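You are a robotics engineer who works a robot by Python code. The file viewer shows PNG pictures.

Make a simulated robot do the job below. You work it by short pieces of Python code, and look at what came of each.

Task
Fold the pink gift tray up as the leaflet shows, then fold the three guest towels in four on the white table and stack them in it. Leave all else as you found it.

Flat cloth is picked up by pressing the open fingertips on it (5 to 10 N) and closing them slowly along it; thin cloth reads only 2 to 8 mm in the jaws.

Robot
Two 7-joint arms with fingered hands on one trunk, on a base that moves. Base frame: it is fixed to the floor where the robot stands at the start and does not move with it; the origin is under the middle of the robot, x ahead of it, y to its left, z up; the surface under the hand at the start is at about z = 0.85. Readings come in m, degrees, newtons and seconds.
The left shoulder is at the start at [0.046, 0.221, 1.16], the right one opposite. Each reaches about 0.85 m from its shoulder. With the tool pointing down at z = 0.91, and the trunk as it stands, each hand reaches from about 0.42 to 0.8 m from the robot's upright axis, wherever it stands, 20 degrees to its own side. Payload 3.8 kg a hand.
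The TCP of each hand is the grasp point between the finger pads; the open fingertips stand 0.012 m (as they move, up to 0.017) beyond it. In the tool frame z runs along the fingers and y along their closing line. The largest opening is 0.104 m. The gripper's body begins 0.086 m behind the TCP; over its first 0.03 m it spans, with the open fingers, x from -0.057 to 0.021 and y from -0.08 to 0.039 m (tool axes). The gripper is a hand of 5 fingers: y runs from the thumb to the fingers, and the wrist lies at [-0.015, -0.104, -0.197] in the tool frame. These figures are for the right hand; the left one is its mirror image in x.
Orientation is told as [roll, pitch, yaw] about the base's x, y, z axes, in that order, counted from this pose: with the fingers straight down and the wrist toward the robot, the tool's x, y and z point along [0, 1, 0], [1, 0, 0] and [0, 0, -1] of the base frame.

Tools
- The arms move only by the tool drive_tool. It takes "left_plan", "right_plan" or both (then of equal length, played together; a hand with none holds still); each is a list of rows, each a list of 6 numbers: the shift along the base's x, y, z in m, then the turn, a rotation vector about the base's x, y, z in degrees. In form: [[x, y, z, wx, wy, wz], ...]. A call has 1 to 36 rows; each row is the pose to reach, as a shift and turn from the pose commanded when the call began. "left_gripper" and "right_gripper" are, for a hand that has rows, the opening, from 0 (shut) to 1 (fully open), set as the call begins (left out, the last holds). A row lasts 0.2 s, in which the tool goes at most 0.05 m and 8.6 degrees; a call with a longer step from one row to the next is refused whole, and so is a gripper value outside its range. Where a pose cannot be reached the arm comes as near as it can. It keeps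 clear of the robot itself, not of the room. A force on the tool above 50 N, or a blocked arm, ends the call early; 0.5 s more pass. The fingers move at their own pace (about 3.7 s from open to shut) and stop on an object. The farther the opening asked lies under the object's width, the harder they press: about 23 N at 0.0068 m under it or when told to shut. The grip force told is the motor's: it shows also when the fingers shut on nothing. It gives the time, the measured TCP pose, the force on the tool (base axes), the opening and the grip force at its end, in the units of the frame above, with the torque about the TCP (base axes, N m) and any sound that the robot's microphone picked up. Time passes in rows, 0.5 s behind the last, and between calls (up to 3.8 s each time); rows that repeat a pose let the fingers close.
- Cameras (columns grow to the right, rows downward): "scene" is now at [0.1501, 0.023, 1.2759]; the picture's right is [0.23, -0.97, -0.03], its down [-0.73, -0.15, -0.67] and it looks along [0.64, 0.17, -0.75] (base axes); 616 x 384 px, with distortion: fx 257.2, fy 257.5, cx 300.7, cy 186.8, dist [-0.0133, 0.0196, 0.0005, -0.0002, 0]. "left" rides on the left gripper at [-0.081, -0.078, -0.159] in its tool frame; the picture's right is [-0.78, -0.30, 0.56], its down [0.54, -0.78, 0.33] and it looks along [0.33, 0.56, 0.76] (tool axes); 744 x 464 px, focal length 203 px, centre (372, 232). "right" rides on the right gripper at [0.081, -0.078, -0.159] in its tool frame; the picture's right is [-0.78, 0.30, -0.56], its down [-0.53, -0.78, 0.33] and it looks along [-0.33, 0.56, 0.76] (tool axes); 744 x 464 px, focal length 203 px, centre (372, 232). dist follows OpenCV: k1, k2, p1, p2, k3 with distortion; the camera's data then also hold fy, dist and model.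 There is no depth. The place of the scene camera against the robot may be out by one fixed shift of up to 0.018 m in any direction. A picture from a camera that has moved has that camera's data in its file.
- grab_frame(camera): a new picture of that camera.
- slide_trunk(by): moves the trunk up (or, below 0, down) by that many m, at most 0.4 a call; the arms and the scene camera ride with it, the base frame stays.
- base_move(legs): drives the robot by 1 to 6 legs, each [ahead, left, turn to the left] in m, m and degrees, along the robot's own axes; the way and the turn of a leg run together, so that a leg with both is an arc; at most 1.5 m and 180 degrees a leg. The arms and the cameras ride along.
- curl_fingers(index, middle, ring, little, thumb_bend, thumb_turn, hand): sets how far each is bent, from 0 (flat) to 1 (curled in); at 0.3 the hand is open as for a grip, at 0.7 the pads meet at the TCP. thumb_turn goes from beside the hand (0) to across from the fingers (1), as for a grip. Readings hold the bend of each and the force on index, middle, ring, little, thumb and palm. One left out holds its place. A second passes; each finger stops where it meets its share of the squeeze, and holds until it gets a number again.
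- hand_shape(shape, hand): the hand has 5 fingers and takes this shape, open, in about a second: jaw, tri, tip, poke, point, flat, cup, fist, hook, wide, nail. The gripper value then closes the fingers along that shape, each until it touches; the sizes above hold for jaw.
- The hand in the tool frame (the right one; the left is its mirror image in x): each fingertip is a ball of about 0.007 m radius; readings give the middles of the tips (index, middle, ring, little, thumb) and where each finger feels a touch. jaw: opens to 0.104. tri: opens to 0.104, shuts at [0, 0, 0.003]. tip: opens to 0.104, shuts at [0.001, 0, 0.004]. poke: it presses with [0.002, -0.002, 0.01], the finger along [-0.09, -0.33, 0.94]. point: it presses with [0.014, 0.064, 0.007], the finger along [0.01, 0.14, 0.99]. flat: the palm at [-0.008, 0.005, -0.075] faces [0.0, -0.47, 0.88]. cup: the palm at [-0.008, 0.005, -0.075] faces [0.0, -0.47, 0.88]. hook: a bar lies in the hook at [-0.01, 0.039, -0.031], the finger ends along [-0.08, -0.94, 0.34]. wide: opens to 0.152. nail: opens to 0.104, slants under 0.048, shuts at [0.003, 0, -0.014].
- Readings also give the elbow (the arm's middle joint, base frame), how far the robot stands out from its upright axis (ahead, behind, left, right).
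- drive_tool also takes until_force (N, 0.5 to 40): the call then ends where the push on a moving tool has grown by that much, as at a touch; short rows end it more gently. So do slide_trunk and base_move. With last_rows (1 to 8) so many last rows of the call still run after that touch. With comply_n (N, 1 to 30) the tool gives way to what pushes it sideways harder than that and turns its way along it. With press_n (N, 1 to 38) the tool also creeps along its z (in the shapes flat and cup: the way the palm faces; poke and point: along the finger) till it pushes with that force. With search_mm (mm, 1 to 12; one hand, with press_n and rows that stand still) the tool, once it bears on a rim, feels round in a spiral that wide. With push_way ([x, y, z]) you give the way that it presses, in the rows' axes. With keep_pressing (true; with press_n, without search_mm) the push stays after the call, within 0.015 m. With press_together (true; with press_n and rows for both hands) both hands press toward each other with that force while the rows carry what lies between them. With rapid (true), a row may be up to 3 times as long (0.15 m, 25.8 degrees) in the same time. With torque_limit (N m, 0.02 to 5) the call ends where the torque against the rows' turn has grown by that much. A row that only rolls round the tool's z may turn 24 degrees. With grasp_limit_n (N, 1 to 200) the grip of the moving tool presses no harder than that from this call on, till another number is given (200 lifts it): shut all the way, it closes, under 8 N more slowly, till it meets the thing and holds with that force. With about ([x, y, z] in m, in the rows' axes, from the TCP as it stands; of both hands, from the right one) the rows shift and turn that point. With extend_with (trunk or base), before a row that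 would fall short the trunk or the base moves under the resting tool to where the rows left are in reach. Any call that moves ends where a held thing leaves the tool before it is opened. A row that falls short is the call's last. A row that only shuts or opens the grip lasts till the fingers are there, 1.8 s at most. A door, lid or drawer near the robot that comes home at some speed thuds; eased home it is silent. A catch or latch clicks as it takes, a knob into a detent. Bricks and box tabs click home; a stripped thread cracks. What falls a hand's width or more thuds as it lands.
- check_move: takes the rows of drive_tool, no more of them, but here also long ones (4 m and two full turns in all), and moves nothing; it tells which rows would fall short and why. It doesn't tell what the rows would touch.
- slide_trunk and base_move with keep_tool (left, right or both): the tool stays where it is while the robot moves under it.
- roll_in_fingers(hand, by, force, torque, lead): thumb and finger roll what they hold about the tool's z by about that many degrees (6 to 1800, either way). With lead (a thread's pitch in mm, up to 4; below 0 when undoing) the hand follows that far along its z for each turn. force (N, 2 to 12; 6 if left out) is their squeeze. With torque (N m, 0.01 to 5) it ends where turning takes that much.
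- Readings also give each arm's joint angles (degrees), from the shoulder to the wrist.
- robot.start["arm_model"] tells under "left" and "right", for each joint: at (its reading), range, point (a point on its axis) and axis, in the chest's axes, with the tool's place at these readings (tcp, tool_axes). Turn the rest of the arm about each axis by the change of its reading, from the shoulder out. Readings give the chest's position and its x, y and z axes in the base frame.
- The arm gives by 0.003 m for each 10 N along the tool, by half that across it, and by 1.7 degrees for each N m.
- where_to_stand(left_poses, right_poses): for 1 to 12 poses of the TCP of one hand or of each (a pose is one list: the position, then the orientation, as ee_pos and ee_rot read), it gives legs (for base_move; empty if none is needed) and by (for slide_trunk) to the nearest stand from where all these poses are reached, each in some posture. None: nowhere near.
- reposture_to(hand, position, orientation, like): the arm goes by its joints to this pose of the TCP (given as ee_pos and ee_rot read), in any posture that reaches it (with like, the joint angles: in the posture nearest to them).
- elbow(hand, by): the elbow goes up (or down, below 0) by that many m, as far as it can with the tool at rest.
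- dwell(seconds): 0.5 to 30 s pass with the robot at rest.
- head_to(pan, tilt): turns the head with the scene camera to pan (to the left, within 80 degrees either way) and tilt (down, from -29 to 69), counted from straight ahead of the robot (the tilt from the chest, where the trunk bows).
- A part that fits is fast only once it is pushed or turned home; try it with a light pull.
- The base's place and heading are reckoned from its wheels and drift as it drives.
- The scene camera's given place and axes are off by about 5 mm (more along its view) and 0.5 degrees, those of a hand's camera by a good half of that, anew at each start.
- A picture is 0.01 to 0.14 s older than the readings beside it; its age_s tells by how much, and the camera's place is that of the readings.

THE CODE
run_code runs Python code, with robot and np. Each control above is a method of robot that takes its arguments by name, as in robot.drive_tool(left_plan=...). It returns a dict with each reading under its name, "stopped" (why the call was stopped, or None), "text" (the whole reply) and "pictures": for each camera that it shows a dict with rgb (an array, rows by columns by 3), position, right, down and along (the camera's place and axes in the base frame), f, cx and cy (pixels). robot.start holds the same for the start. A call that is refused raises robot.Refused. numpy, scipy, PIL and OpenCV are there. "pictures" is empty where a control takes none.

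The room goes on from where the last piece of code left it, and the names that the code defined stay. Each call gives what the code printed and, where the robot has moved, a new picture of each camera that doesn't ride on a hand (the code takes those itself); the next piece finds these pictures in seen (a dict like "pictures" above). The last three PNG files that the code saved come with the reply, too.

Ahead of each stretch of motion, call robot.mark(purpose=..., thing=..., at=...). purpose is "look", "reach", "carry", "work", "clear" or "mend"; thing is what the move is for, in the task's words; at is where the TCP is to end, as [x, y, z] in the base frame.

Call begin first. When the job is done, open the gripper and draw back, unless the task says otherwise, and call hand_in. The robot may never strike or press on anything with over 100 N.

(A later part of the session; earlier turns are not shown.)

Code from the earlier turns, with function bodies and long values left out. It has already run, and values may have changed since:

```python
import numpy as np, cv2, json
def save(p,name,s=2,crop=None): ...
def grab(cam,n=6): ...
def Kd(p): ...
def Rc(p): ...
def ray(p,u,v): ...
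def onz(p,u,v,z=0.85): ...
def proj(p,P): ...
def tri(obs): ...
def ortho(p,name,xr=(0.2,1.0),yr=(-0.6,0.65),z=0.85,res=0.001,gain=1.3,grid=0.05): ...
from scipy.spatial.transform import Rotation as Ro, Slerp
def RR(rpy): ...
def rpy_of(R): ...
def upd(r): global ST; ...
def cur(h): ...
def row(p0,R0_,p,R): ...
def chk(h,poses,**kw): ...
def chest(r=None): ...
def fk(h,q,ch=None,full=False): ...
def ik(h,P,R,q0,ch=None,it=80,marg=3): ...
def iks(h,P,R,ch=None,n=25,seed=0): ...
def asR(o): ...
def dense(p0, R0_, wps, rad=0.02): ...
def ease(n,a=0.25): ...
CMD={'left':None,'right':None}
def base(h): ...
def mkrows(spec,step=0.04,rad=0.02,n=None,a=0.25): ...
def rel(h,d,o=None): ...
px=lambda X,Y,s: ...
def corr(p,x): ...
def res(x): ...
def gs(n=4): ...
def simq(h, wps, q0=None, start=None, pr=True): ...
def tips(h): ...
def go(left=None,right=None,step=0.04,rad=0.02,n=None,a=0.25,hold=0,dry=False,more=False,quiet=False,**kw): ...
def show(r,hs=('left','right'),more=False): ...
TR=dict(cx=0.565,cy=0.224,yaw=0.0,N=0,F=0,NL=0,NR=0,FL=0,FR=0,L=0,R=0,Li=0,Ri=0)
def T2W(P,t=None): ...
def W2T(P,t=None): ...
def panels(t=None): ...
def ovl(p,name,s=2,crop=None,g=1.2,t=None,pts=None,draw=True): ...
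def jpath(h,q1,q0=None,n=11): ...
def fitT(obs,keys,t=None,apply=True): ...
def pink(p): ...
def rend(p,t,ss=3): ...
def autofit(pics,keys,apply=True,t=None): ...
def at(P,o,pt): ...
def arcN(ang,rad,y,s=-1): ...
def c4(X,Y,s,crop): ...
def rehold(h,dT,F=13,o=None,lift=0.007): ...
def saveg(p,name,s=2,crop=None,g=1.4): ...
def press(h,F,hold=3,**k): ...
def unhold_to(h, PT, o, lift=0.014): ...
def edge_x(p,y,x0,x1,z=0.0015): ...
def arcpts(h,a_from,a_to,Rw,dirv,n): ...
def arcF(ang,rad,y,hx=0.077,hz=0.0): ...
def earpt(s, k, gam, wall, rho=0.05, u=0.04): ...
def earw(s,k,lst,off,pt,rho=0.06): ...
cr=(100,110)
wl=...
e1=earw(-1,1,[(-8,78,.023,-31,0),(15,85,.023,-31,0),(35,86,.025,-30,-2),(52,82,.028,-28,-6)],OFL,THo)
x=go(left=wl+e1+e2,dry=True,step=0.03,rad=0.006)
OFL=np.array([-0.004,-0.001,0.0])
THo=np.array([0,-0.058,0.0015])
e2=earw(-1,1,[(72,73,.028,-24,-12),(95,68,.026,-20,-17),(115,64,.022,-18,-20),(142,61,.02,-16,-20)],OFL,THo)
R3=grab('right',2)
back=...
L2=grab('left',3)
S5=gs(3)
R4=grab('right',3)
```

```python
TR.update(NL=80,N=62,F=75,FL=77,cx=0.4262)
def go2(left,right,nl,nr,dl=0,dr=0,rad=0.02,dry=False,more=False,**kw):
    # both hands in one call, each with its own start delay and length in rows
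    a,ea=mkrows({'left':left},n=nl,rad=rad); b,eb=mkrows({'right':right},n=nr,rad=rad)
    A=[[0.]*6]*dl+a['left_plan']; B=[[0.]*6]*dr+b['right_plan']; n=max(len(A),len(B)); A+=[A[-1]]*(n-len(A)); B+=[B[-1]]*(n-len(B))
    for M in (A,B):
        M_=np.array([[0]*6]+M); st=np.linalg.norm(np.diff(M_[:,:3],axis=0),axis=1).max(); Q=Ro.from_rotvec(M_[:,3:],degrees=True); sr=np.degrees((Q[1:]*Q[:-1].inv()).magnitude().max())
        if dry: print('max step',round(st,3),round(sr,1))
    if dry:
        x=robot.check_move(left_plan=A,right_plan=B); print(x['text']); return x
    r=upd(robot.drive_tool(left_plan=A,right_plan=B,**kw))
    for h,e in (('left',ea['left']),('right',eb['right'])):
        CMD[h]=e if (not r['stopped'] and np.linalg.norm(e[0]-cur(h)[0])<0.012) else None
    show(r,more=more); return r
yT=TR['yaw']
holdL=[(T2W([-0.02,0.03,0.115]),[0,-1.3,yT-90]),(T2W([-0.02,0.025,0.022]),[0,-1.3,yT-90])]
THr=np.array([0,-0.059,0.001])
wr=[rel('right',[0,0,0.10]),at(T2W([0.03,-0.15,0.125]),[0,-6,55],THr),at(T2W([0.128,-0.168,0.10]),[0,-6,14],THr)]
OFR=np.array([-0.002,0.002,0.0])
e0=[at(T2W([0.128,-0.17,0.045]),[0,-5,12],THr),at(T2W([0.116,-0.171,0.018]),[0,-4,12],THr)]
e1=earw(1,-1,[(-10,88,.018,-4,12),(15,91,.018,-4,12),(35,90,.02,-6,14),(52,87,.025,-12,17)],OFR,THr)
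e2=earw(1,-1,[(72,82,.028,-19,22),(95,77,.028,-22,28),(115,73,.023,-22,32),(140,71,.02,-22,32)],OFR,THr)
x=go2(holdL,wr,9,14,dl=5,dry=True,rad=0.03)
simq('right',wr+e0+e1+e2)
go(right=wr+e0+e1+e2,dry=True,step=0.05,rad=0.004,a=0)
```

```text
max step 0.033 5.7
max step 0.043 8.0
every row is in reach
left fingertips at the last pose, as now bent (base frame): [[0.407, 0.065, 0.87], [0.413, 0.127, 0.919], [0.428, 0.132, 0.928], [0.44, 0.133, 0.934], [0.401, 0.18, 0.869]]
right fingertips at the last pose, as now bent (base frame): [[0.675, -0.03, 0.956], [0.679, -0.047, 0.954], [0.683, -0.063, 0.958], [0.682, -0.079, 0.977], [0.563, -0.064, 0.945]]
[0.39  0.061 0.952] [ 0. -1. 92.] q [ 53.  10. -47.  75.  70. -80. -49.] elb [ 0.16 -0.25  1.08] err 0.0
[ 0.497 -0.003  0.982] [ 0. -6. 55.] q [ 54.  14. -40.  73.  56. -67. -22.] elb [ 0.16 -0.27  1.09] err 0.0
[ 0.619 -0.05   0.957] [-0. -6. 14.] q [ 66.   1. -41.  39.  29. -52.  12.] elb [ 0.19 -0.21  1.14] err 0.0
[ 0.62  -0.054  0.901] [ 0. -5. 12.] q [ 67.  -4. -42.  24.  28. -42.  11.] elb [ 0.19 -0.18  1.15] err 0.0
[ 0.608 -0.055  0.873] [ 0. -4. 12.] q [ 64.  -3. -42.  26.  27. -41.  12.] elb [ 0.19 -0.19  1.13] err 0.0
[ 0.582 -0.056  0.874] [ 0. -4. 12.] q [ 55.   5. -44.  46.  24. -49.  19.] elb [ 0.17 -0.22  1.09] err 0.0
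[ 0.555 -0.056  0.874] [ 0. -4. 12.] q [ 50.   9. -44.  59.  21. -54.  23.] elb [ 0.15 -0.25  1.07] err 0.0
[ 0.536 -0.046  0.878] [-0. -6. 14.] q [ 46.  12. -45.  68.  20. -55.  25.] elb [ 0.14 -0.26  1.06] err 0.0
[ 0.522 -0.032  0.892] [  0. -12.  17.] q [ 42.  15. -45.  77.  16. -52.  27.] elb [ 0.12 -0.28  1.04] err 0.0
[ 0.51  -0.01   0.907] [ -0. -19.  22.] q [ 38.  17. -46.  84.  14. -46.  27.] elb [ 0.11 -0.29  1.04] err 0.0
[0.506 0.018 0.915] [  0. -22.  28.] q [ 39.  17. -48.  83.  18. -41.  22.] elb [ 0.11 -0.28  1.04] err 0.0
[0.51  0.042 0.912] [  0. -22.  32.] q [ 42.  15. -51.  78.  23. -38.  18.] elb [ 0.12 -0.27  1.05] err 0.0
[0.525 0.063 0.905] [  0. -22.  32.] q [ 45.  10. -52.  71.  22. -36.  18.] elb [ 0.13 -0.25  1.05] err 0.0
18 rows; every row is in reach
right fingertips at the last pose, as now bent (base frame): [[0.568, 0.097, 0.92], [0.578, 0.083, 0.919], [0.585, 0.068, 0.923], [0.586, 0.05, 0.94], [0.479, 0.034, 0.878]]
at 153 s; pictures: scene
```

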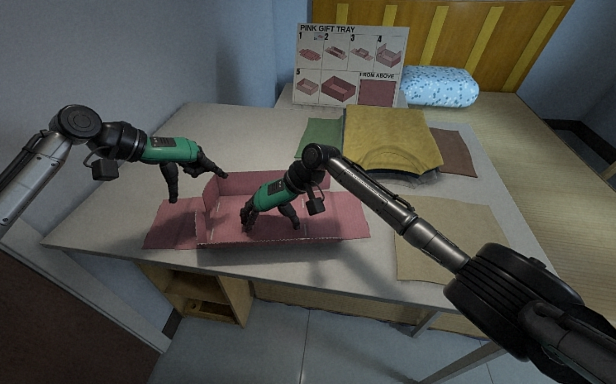

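```python
robot.mark(purpose="reach", thing="far right ear of the pink gift tray, with the left hand holding the base", at=[float(v) for v in wr[-1][0]])
r=go2(holdL,wr,9,14,dl=5,rad=0.03,more=True)
r=go(left=[rel('left',[0,0,-0.018])],step=0.004,a=0,until_force=3)
r=press('left',13,more=True)
r=upd(robot.hand_shape(shape='nail',hand='right')); show(r,('right',),more=True)
L2=grab('left',3); S5=gs(3); R4=grab('right',3)
ovl(L2,'a.png',2,g=1.2); ovl(S5,'b.png',4,crop=(100,110,420,310)); ovl(R4,'c.png',2)
```

```text
t 157.4 stopped: 
  left pos [0.4041, 0.1212, 0.8724] rot [0.2, -1.6, -86.8] F [0.3, -0.2, -0.1] T [0.01, 0.04, -0.03] w 0.0975 g 0.0 ff [0.1, 0.0, 0.0, 0.0, 0.0, 0.0]
    q [38.1, 27.0, -33.1, 77.3, 74.0, -79.8, -65.6] elb [0.101, 0.339, 1.0509] tips [[0.0001, 0.0563, 0.0032], [0.0099, -0.0052, -0.0472], [0.0245, -0.0082, -0.0564], [0.0375, -0.0074, -0.0618], [0.0002, -0.059, 0.0007]] bend [0.31, 0.93, 0.95, 0.96, 0.05, 0.98]
  right pos [0.6192, -0.0502, 0.9517] rot [0.0, -5.6, 14.1] F [-0.7, 0.1, 0.4] T [-0.03, -0.05, -0.02] w 0.104 g 0.0 ff [0.1, 0.1, 0.0, 0.1, 0.0, 0.0]
    q [65.0, 0.9, -39.7, 39.5, 27.2, -52.1, 11.4] elb [0.1941, -0.208, 1.139] tips [[0.0056, 0.0592, 0.0032], [-0.0112, 0.059, 0.005], [-0.0282, 0.0593, -0.0006], [-0.0431, 0.0568, -0.0191], [-0.0001, -0.0589, 0.0023]] bend [0.3, 0.3, 0.3, 0.3, 0.3, 0.97]
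t 159.0 stopped: stopped in row 5 (left hand): the force on the tool changed by as much as was asked; the commanded pose now li
  left pos [0.4047, 0.1213, 0.8616] rot [0.1, -1.6, -86.8] F [0.3, 0.2, 0.7] T [0.01, 0.04, -0.03] w 0.0959 g 0.0 ff [0.1, 0.0, 0.1, 0.1, 0.9, 0.1]
  * left_touch [None, None, None, None, [0.0, -0.0601, 0.0085]]
t 160.3 stopped: 
  left pos [0.405, 0.1196, 0.8582] rot [0.4, -1.6, -86.7] F [-0.7, -1.3, 12.7] T [0.22, 0.07, 0.01] w 0.0998 g 0.0 ff [4.9, 0.1, 0.1, 0.0, 8.1, 0.0]
    q [37.8, 26.1, -33.5, 75.0, 73.5, -78.3, -67.4] elb [0.1008, 0.335, 1.048] tips [[-0.0001, 0.0581, 0.0017], [0.0099, -0.0052, -0.0472], [0.0245, -0.0082, -0.0564], [0.0375, -0.0074, -0.0618], [-0.0003, -0.062, -0.0013]] bend [0.3, 0.93, 0.95, 0.96, 0.15, 0.97]
  * left_mean force [-0.21, -0.85, 9.77]
  * left_still pressing with 13
  * left_touch [[0.0001, 0.0582, 0.0069], None, None, None, [-0.0007, -0.0619, 0.0041]]
  * right_mean force [-0.29, 0.08, 0.29]
t 161.2 stopped: 
  right pos [0.6181, -0.0504, 0.9525] rot [0.0, -5.7, 14.1] F [-0.4, 0.1, 0.4] T [-0.02, -0.01, -0.01] w 0.1035 g 0.0 ff [0.0, 0.1, 0.0, 0.0, 0.0, 0.0]
    q [65.0, 1.0, -39.7, 39.5, 27.2, -52.1, 11.4] elb [0.1941, -0.208, 1.139] tips [[0.0002, 0.058, 0.0027], [-0.0094, -0.0043, -0.0431], [-0.0249, -0.0072, -0.051], [-0.0379, -0.0086, -0.0565], [-0.0001, -0.0589, 0.0023]] bend [0.3, 0.9, 0.92, 0.92, 0.33, 0.97]
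  * left_still pressing with 13
  * left_touch [[0.0, 0.0603, 0.0066], None, None, None, [-0.0003, -0.0617, 0.0057]]
at 161 s; pictures: scene, a.png, b.png, c.png
```

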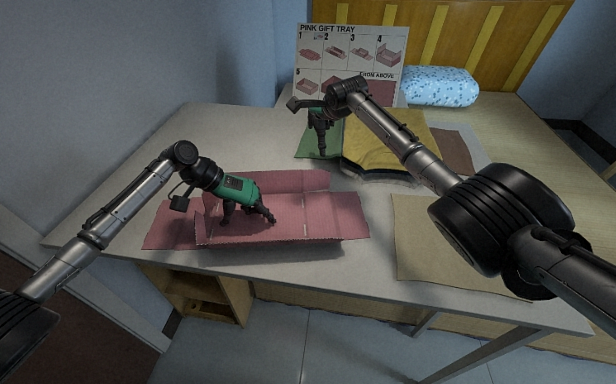

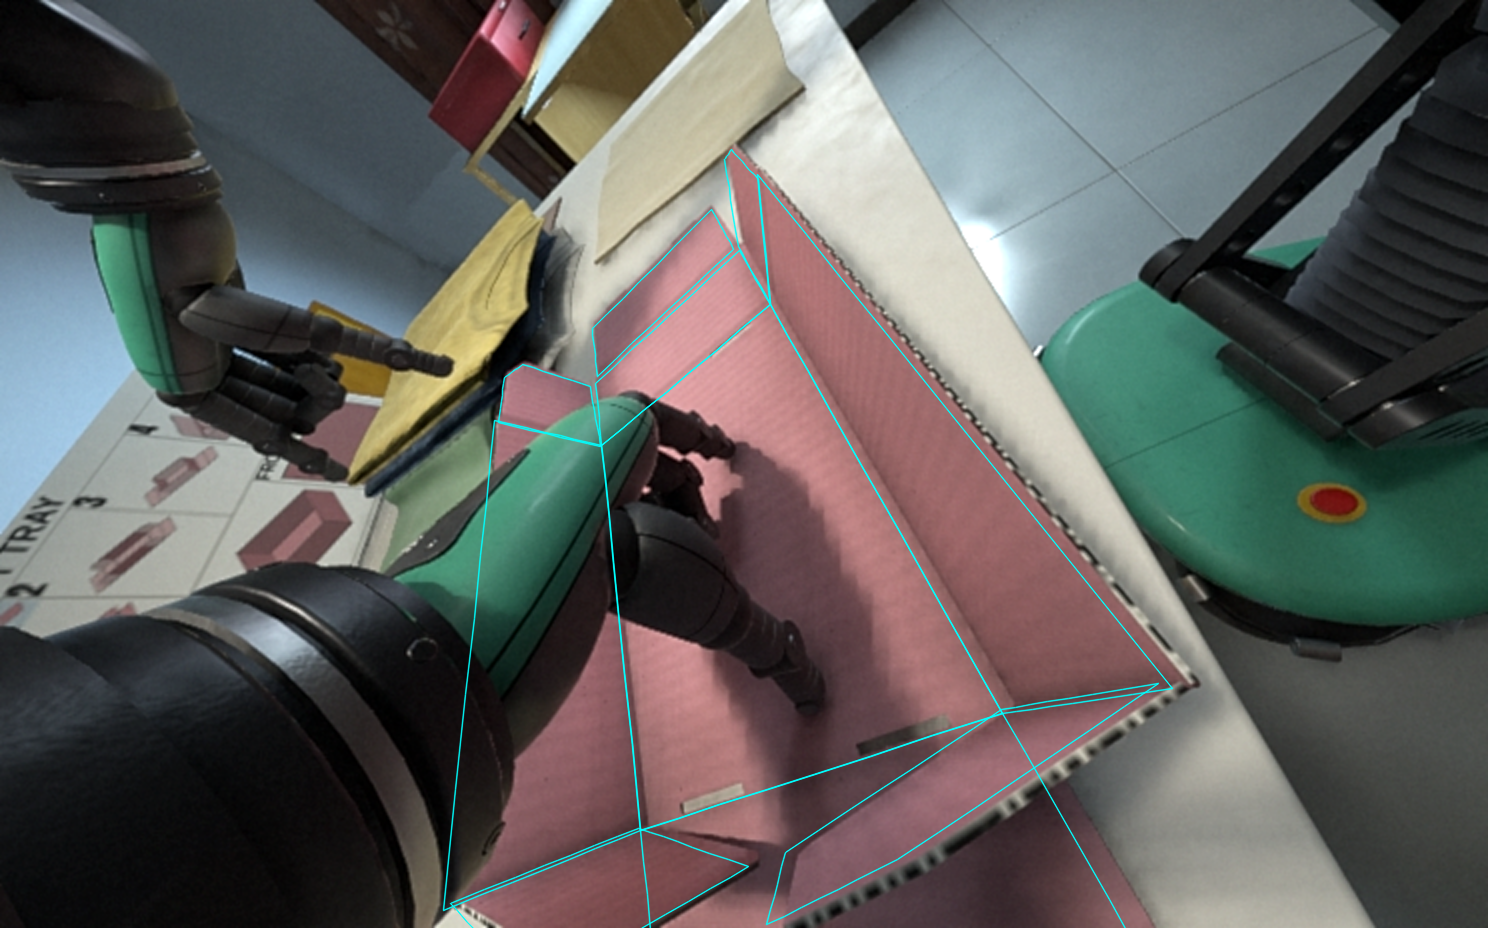

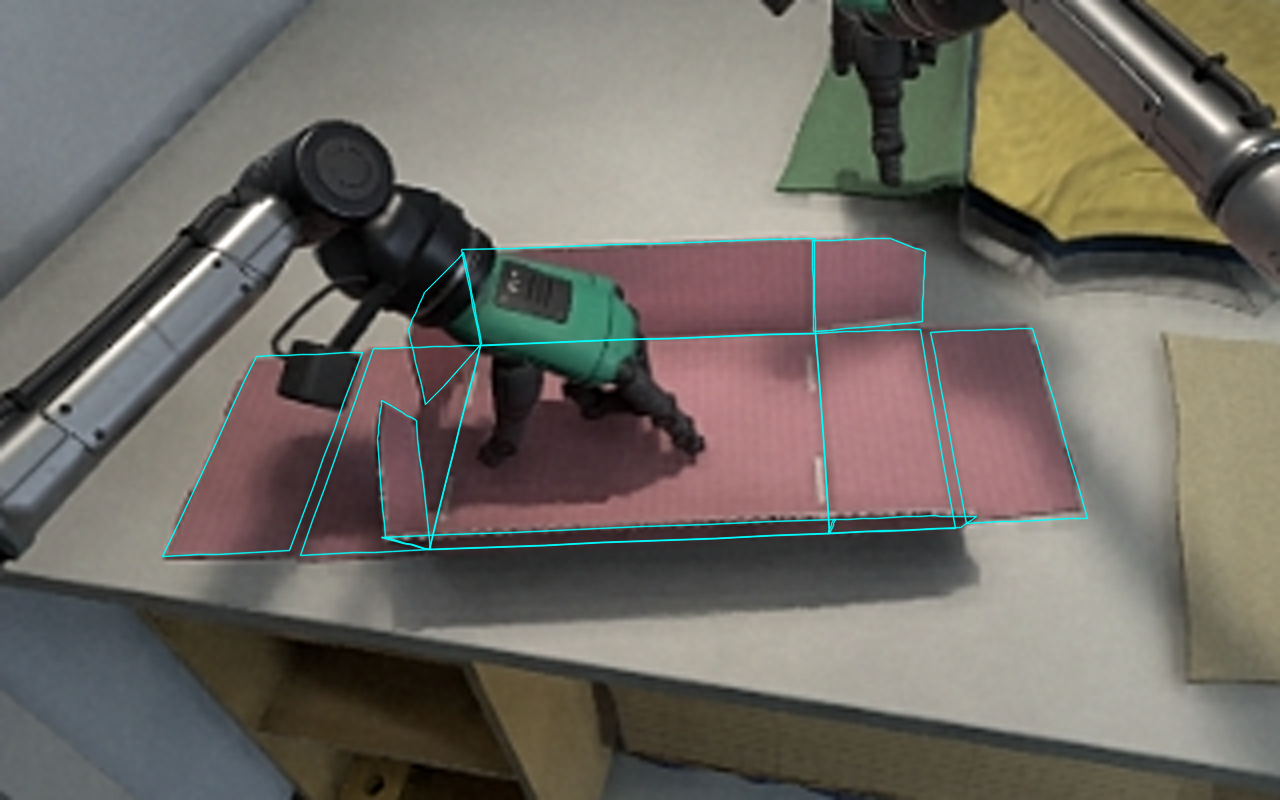

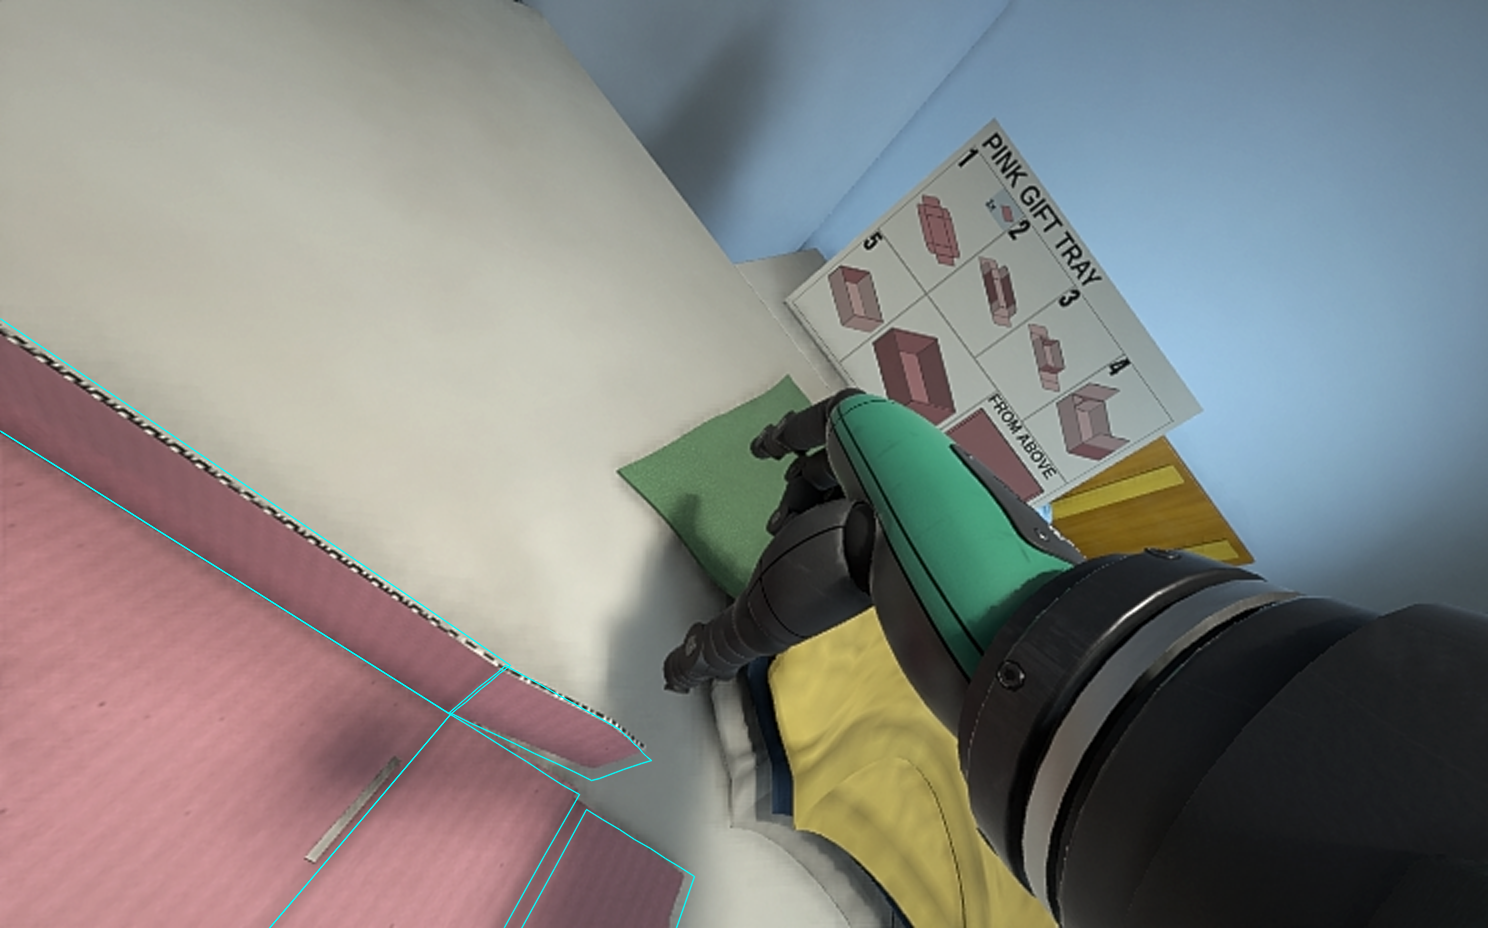

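```python
CMD['right']=None; TR['FR']=-9
robot.mark(purpose="work", thing="far right ear of the pink gift tray, folded in", at=[float(v) for v in e2[-1][0]])
e0=[at(T2W([0.129,-0.169,0.045]),[0,-5,12],THr),at(T2W([0.117,-0.169,0.018]),[0,-4,12],THr)]
r=go(right=e0+e1,step=0.018,rad=0.006,more=True)
print(W2T(tips('right')[4]))
L2=grab('left',3); S5=gs(3); R4=grab('right',3); TR.update(FR=62,F=87)
ovl(S5,'b.png',4,crop=(100,110,420,310)); ovl(R4,'c.png',2)
```

```text
t 165.1 stopped: 
  right pos [0.5222, -0.0323, 0.8912] rot [0.3, -11.7, 17.0] F [-0.4, -0.6, 0.3] T [0.01, -0.01, 0.02] w 0.0941 g 0.1 ff [0.0, 0.0, 0.1, 0.0, 0.4, 0.0]
    q [47.1, 19.2, -54.3, 77.2, 20.5, -50.5, 33.8] elb [0.1349, -0.295, 1.0629] tips [[0.0012, 0.0581, 0.0021], [-0.009, -0.0037, -0.0471], [-0.0254, -0.0065, -0.055], [-0.0365, -0.0077, -0.0615], [0.0014, -0.0557, 0.002]] bend [0.3, 0.93, 0.95, 0.96, 0.38, 0.98]
  * left_still pressing with 13
  * left_touch [[-0.0013, 0.0591, 0.008], None, None, None, [0.0009, -0.0645, 0.0039]]
  * right_touch [None, None, None, None, [0.0107, -0.0517, -0.0344]]
[ 0.03657162 -0.14637731  0.02795351]
at 165 s; pictures: scene, b.png, c.png
```

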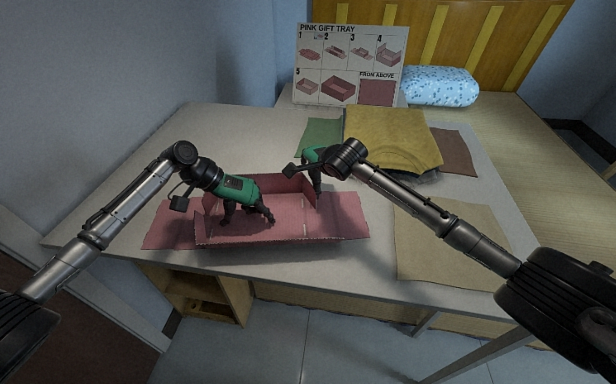

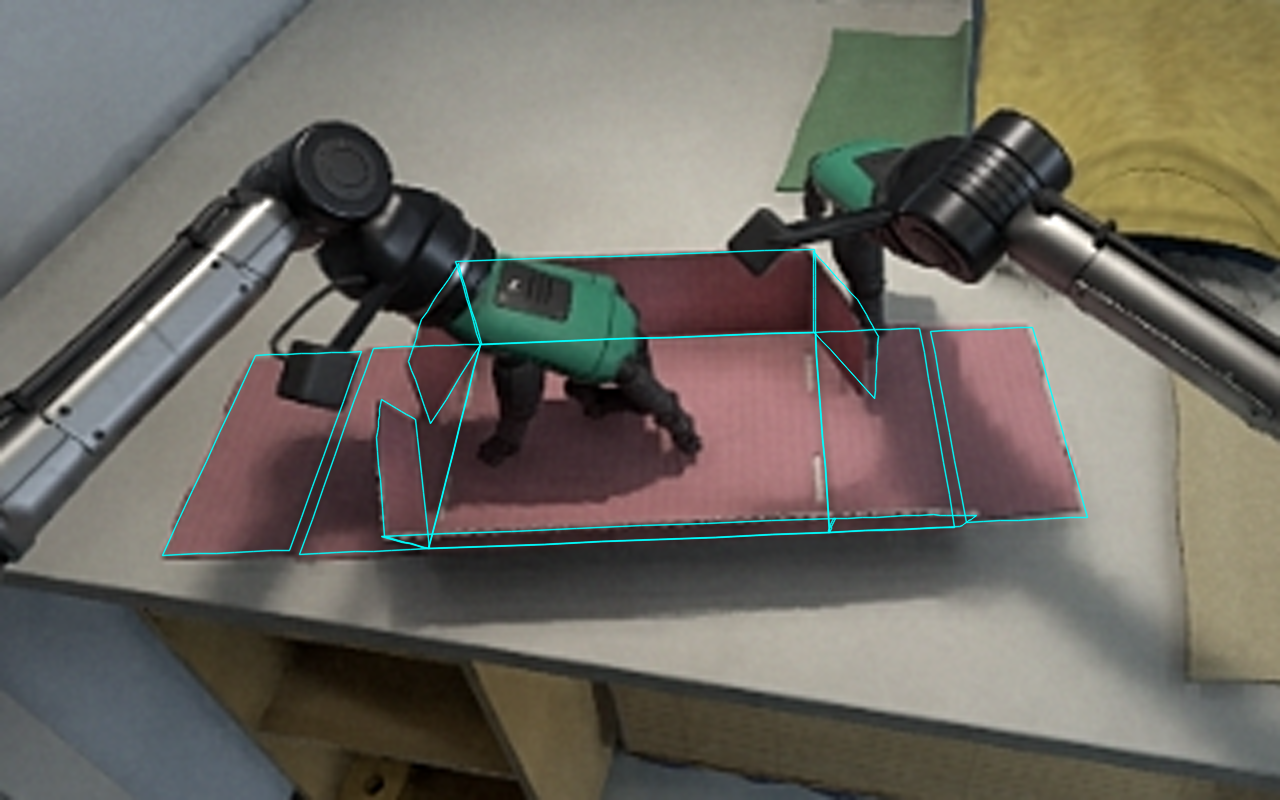

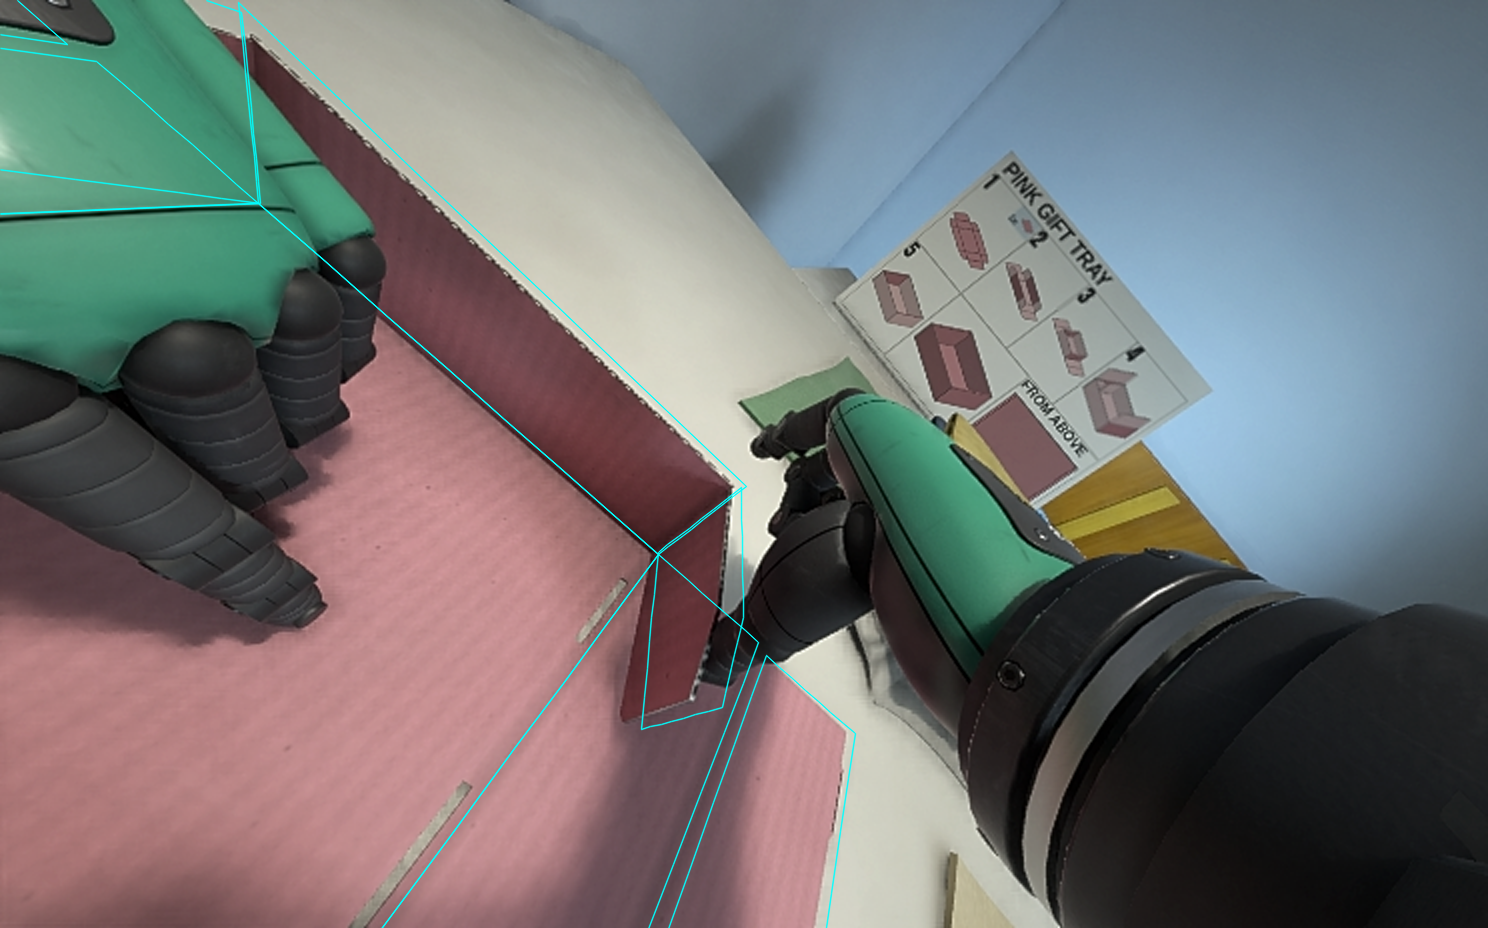

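```python
THr=np.array([0.001,-0.057,0.002])
e2=earw(1,-1,[(72,82,.028,-19,22),(95,77,.028,-22,28),(115,73,.023,-22,32),(139,71,.02,-22,32)],OFR,THr)
r=go(right=e2,step=0.018,rad=0.006)
S4=gs(2); TR.update(FR=152,F=72); ovl(S4,'a.png',4,crop=(100,110,420,310))
back=earw(1,-1,[(110,75,.028,-22,28),(85,76,.034,-22,25),(62,76,.045,-24,18)],OFR,THr)
wr=back+[at(T2W([-0.03,-0.16,0.095]),[0,-28,10],THr),at(T2W([-0.13,-0.168,0.092]),[0,-31,4],THr),at(T2W([-0.135,-0.17,0.05]),[0,-31,4],THr),at(T2W([-0.119,-0.17,0.022]),[0,-31,4],THr)]
e1=earw(-1,-1,[(-8,74,.023,-31,4),(15,80,.023,-31,4),(35,80,.025,-30,5),(52,77,.028,-28,7)],OFR,THr)
e2=earw(-1,-1,[(72,71,.028,-24,10),(95,66,.026,-20,12),(115,62,.022,-18,13),(142,59,.02,-16,13)],OFR,THr)
x=go(right=wr+e1+e2,dry=True,step=0.03,rad=0.006)
if 'every row' in x['text']:
    robot.mark(purpose="reach", thing="near right ear of the pink gift tray", at=[float(v) for v in wr[-1][0]])
    r=go(right=wr,step=0.03,rad=0.012)
    robot.mark(purpose="work", thing="near right ear of the pink gift tray, folded in", at=[float(v) for v in e2[-1][0]])
    r=go(right=e1,step=0.018,rad=0.006,more=True)
    print(W2T(tips('right')[4]))
L2=grab('left',3); S5=gs(3); R4=grab('right',3); TR.update(FR=78,F=75,NR=60,N=76)
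ovl(S5,'b.png',4,crop=(100,110,420,310)); ovl(L2,'c.png',2)
```

```text
t 169.5 stopped: 
  right pos [0.5235, 0.0605, 0.9062] rot [0.0, -22.0, 31.8] F [-0.7, -0.2, 0.6] T [-0.03, -0.01, -0.02] w 0.0939 g 0.0 ff [0.1, 0.1, 0.0, 0.1, 0.3, 0.0]
  * left_still pressing with 13
  * left_touch [[-0.0017, 0.0577, 0.0081], None, None, None, [0.0009, -0.0647, 0.0044]]
  * right_touch [None, None, None, None, [0.002, -0.0486, 0.0059]]
22 rows; every row is in reach
right fingertips at the last pose, as now bent (base frame): [[0.477, 0.055, 0.919], [0.407, 0.029, 0.949], [0.406, 0.013, 0.955], [0.406, 0.001, 0.961], [0.366, 0.03, 0.887]]
t 173.5 stopped: 
  right pos [0.3641, -0.0753, 0.9025] rot [-0.3, -31.2, 4.2] F [-0.3, 0.1, 0.3] T [-0.02, 0.02, -0.02] w 0.0985 g 0.0 ff [0.1, 0.0, 0.0, 0.1, 0.0, 0.1]
  * left_still pressing with 13
  * left_touch [[-0.0013, 0.057, 0.0081], None, None, None, [-0.0004, -0.0656, 0.0044]]
t 175.1 stopped: 
  right pos [0.4408, -0.0476, 0.9167] rot [0.0, -28.0, 6.9] F [-0.6, -0.3, 0.0] T [-0.02, -0.01, 0.0] w 0.0962 g 0.1 ff [0.0, 0.0, 0.0, 0.0, 0.5, 0.0]
    q [25.9, 27.2, -50.5, 106.2, -15.9, -56.2, 58.3] elb [0.0481, -0.3341, 1.014] tips [[0.0012, 0.0581, 0.0021], [-0.009, -0.0037, -0.0471], [-0.0254, -0.0065, -0.055], [-0.0365, -0.0077, -0.0615], [0.0007, -0.0594, 0.0016]] bend [0.3, 0.93, 0.95, 0.96, 0.36, 0.98]
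  * left_still pressing with 13
  * left_touch [[-0.0023, 0.0581, 0.0077], None, None, None, [0.0005, -0.0653, 0.0052]]
[-0.04426406 -0.14869113  0.03740067]
at 175 s; pictures: scene, a.png, b.png, c.png
```

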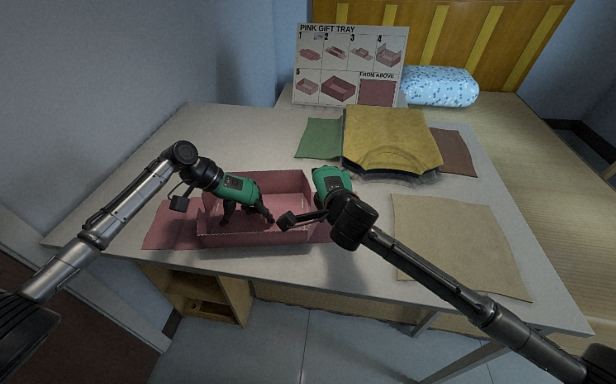

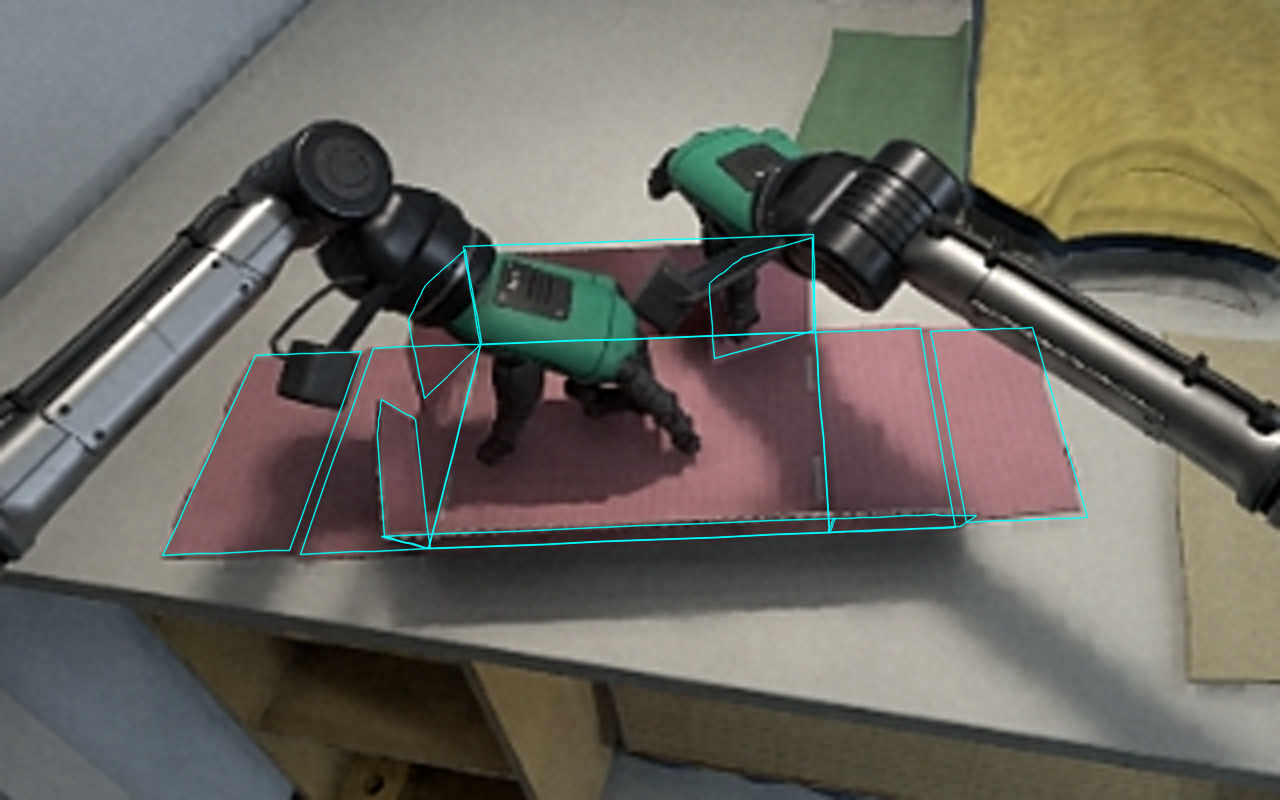

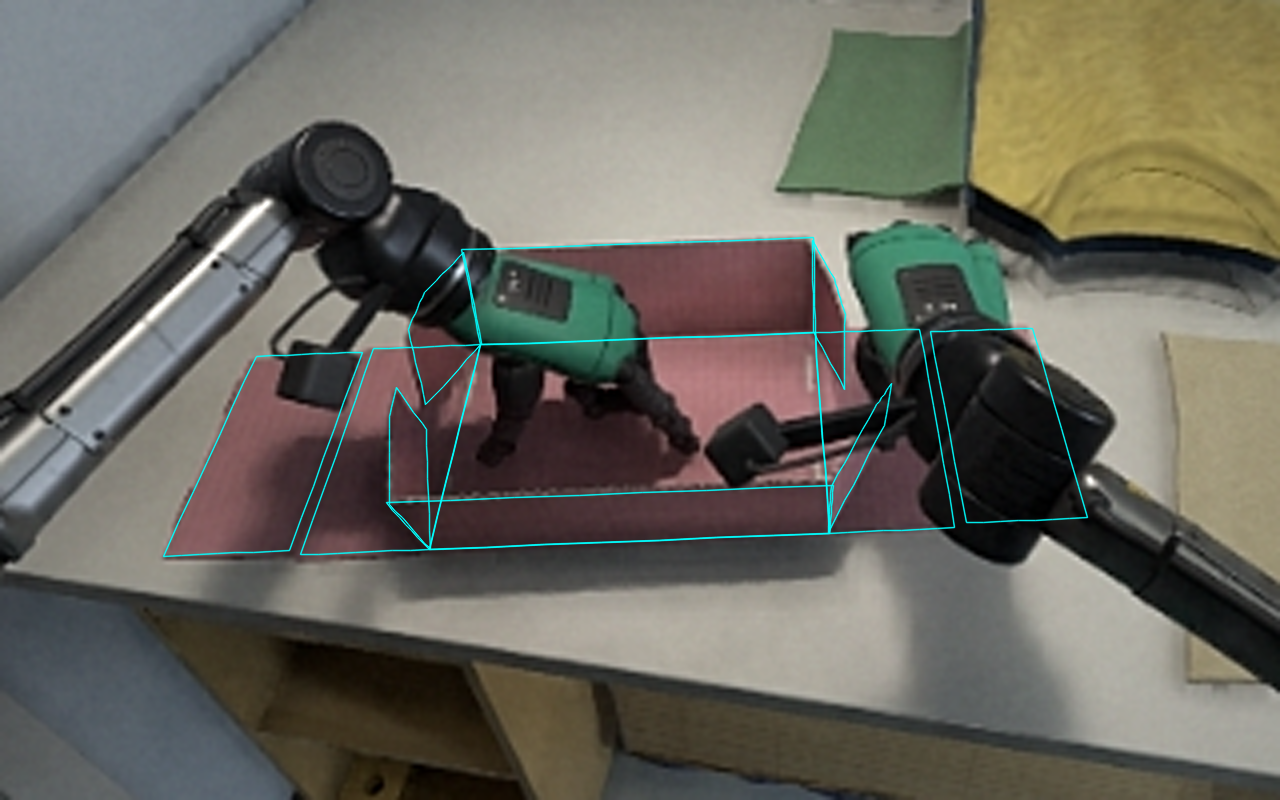

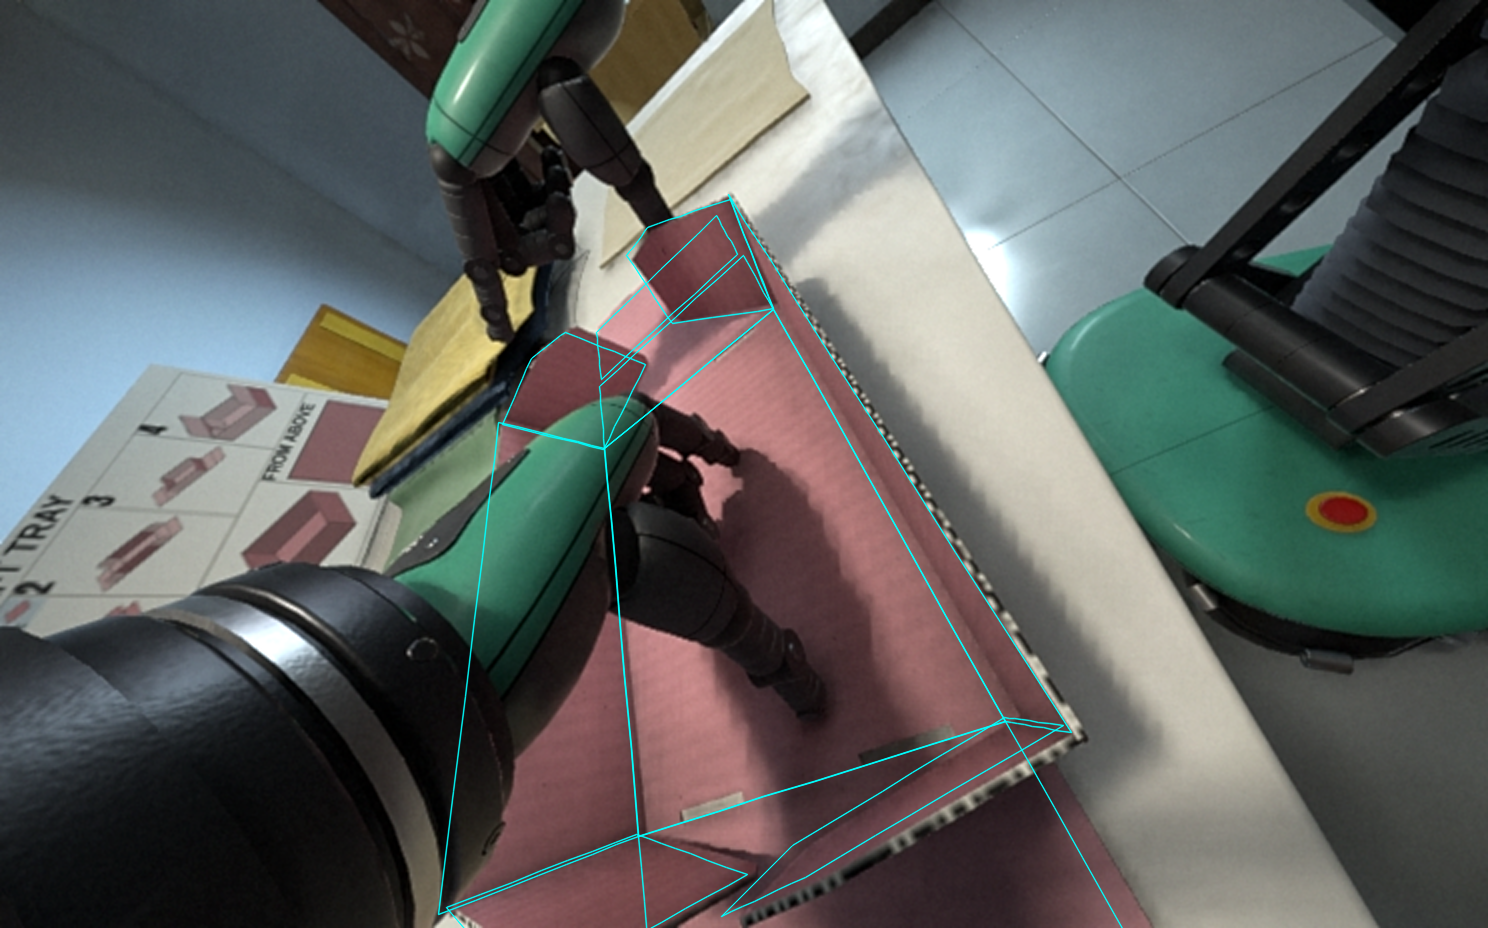

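```python
r=go(right=e2,step=0.018,rad=0.006)
THn=np.array([0.001,-0.029,-0.015]); oR=[0,-8,yT+88]
back=earw(-1,-1,[(112,63,.026,-18,14),(85,63,.036,-18,18),(60,63,.05,-16,24)],OFR,THr)+[at(T2W([-0.04,-0.19,0.085]),[0,-12,42],THr)]
wr=[at(T2W([-0.016,-0.275,0.06]),[0,-9,80],THn),at(T2W([-0.012,-0.28,0.022]),oR,THn)]
x=go(right=back+wr,dry=True,step=0.035,rad=0.012)
if 'every row' in x['text']:
    robot.mark(purpose="reach", thing="right end flap of the pink gift tray", at=[float(v) for v in wr[-1][0]])
    r=go(right=back,step=0.035,rad=0.012,quiet=True)
    r=go(right=wr,n=11,rad=0.02,right_gripper=0.42,more=True)
    print(W2T(tips('right')[4]))
L2=grab('left',3); S5=gs(3); R4=grab('right',3); TR.update(FR=80,F=76,NR=80,N=62)
ovl(R4,'a.png',2); ovl(S5,'b.png',4,crop=(100,110,420,310)); ovl(L2,'c.png',2)
```

```text
t 179.1 stopped: 
  right pos [0.4215, 0.042, 0.9043] rot [0.1, -15.9, 13.2] F [-0.1, -0.2, 0.4] T [-0.03, 0.0, 0.0] w 0.0933 g 0.2 ff [0.0, 0.0, 0.0, 0.0, 0.3, 0.1]
  * left_still pressing with 13
  * left_touch [[-0.0017, 0.0573, 0.0084], None, None, None, [0.0008, -0.0645, 0.0036]]
  * right_touch [None, None, None, None, [0.005, -0.0625, 0.001]]
17 rows; every row is in reach
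right fingertips at the last pose, as now bent (base frame): [[0.429, -0.094, 0.867], [0.439, -0.162, 0.907], [0.455, -0.166, 0.914], [0.466, -0.167, 0.92], [0.429, -0.206, 0.851]]
t 183.6 stopped: 
  right pos [0.4293, -0.1516, 0.8609] rot [-0.3, -8.2, 91.0] F [-0.3, 0.2, 0.2] T [-0.04, -0.04, -0.02] w 0.0437 g 0.1 ff [0.0, 0.0, 0.1, 0.0, 0.0, 0.1]
    q [51.6, 32.4, -52.3, 59.7, 100.1, -72.9, -83.1] elb [0.1313, -0.358, 1.098] tips [[0.0006, 0.0299, -0.0139], [-0.009, -0.0037, -0.0471], [-0.0254, -0.0065, -0.055], [-0.0355, -0.0084, -0.0619], [0.0005, -0.0303, -0.0156]] bend [0.63, 0.93, 0.95, 0.96, 0.4, 1.0]
  * left_still pressing with 13
  * left_touch [[-0.0007, 0.0561, 0.0077], None, None, None, [-0.0002, -0.0656, 0.0052]]
[-0.01093524 -0.28121942  0.02201605]
at 184 s; pictures: scene, a.png, b.png, c.png
```

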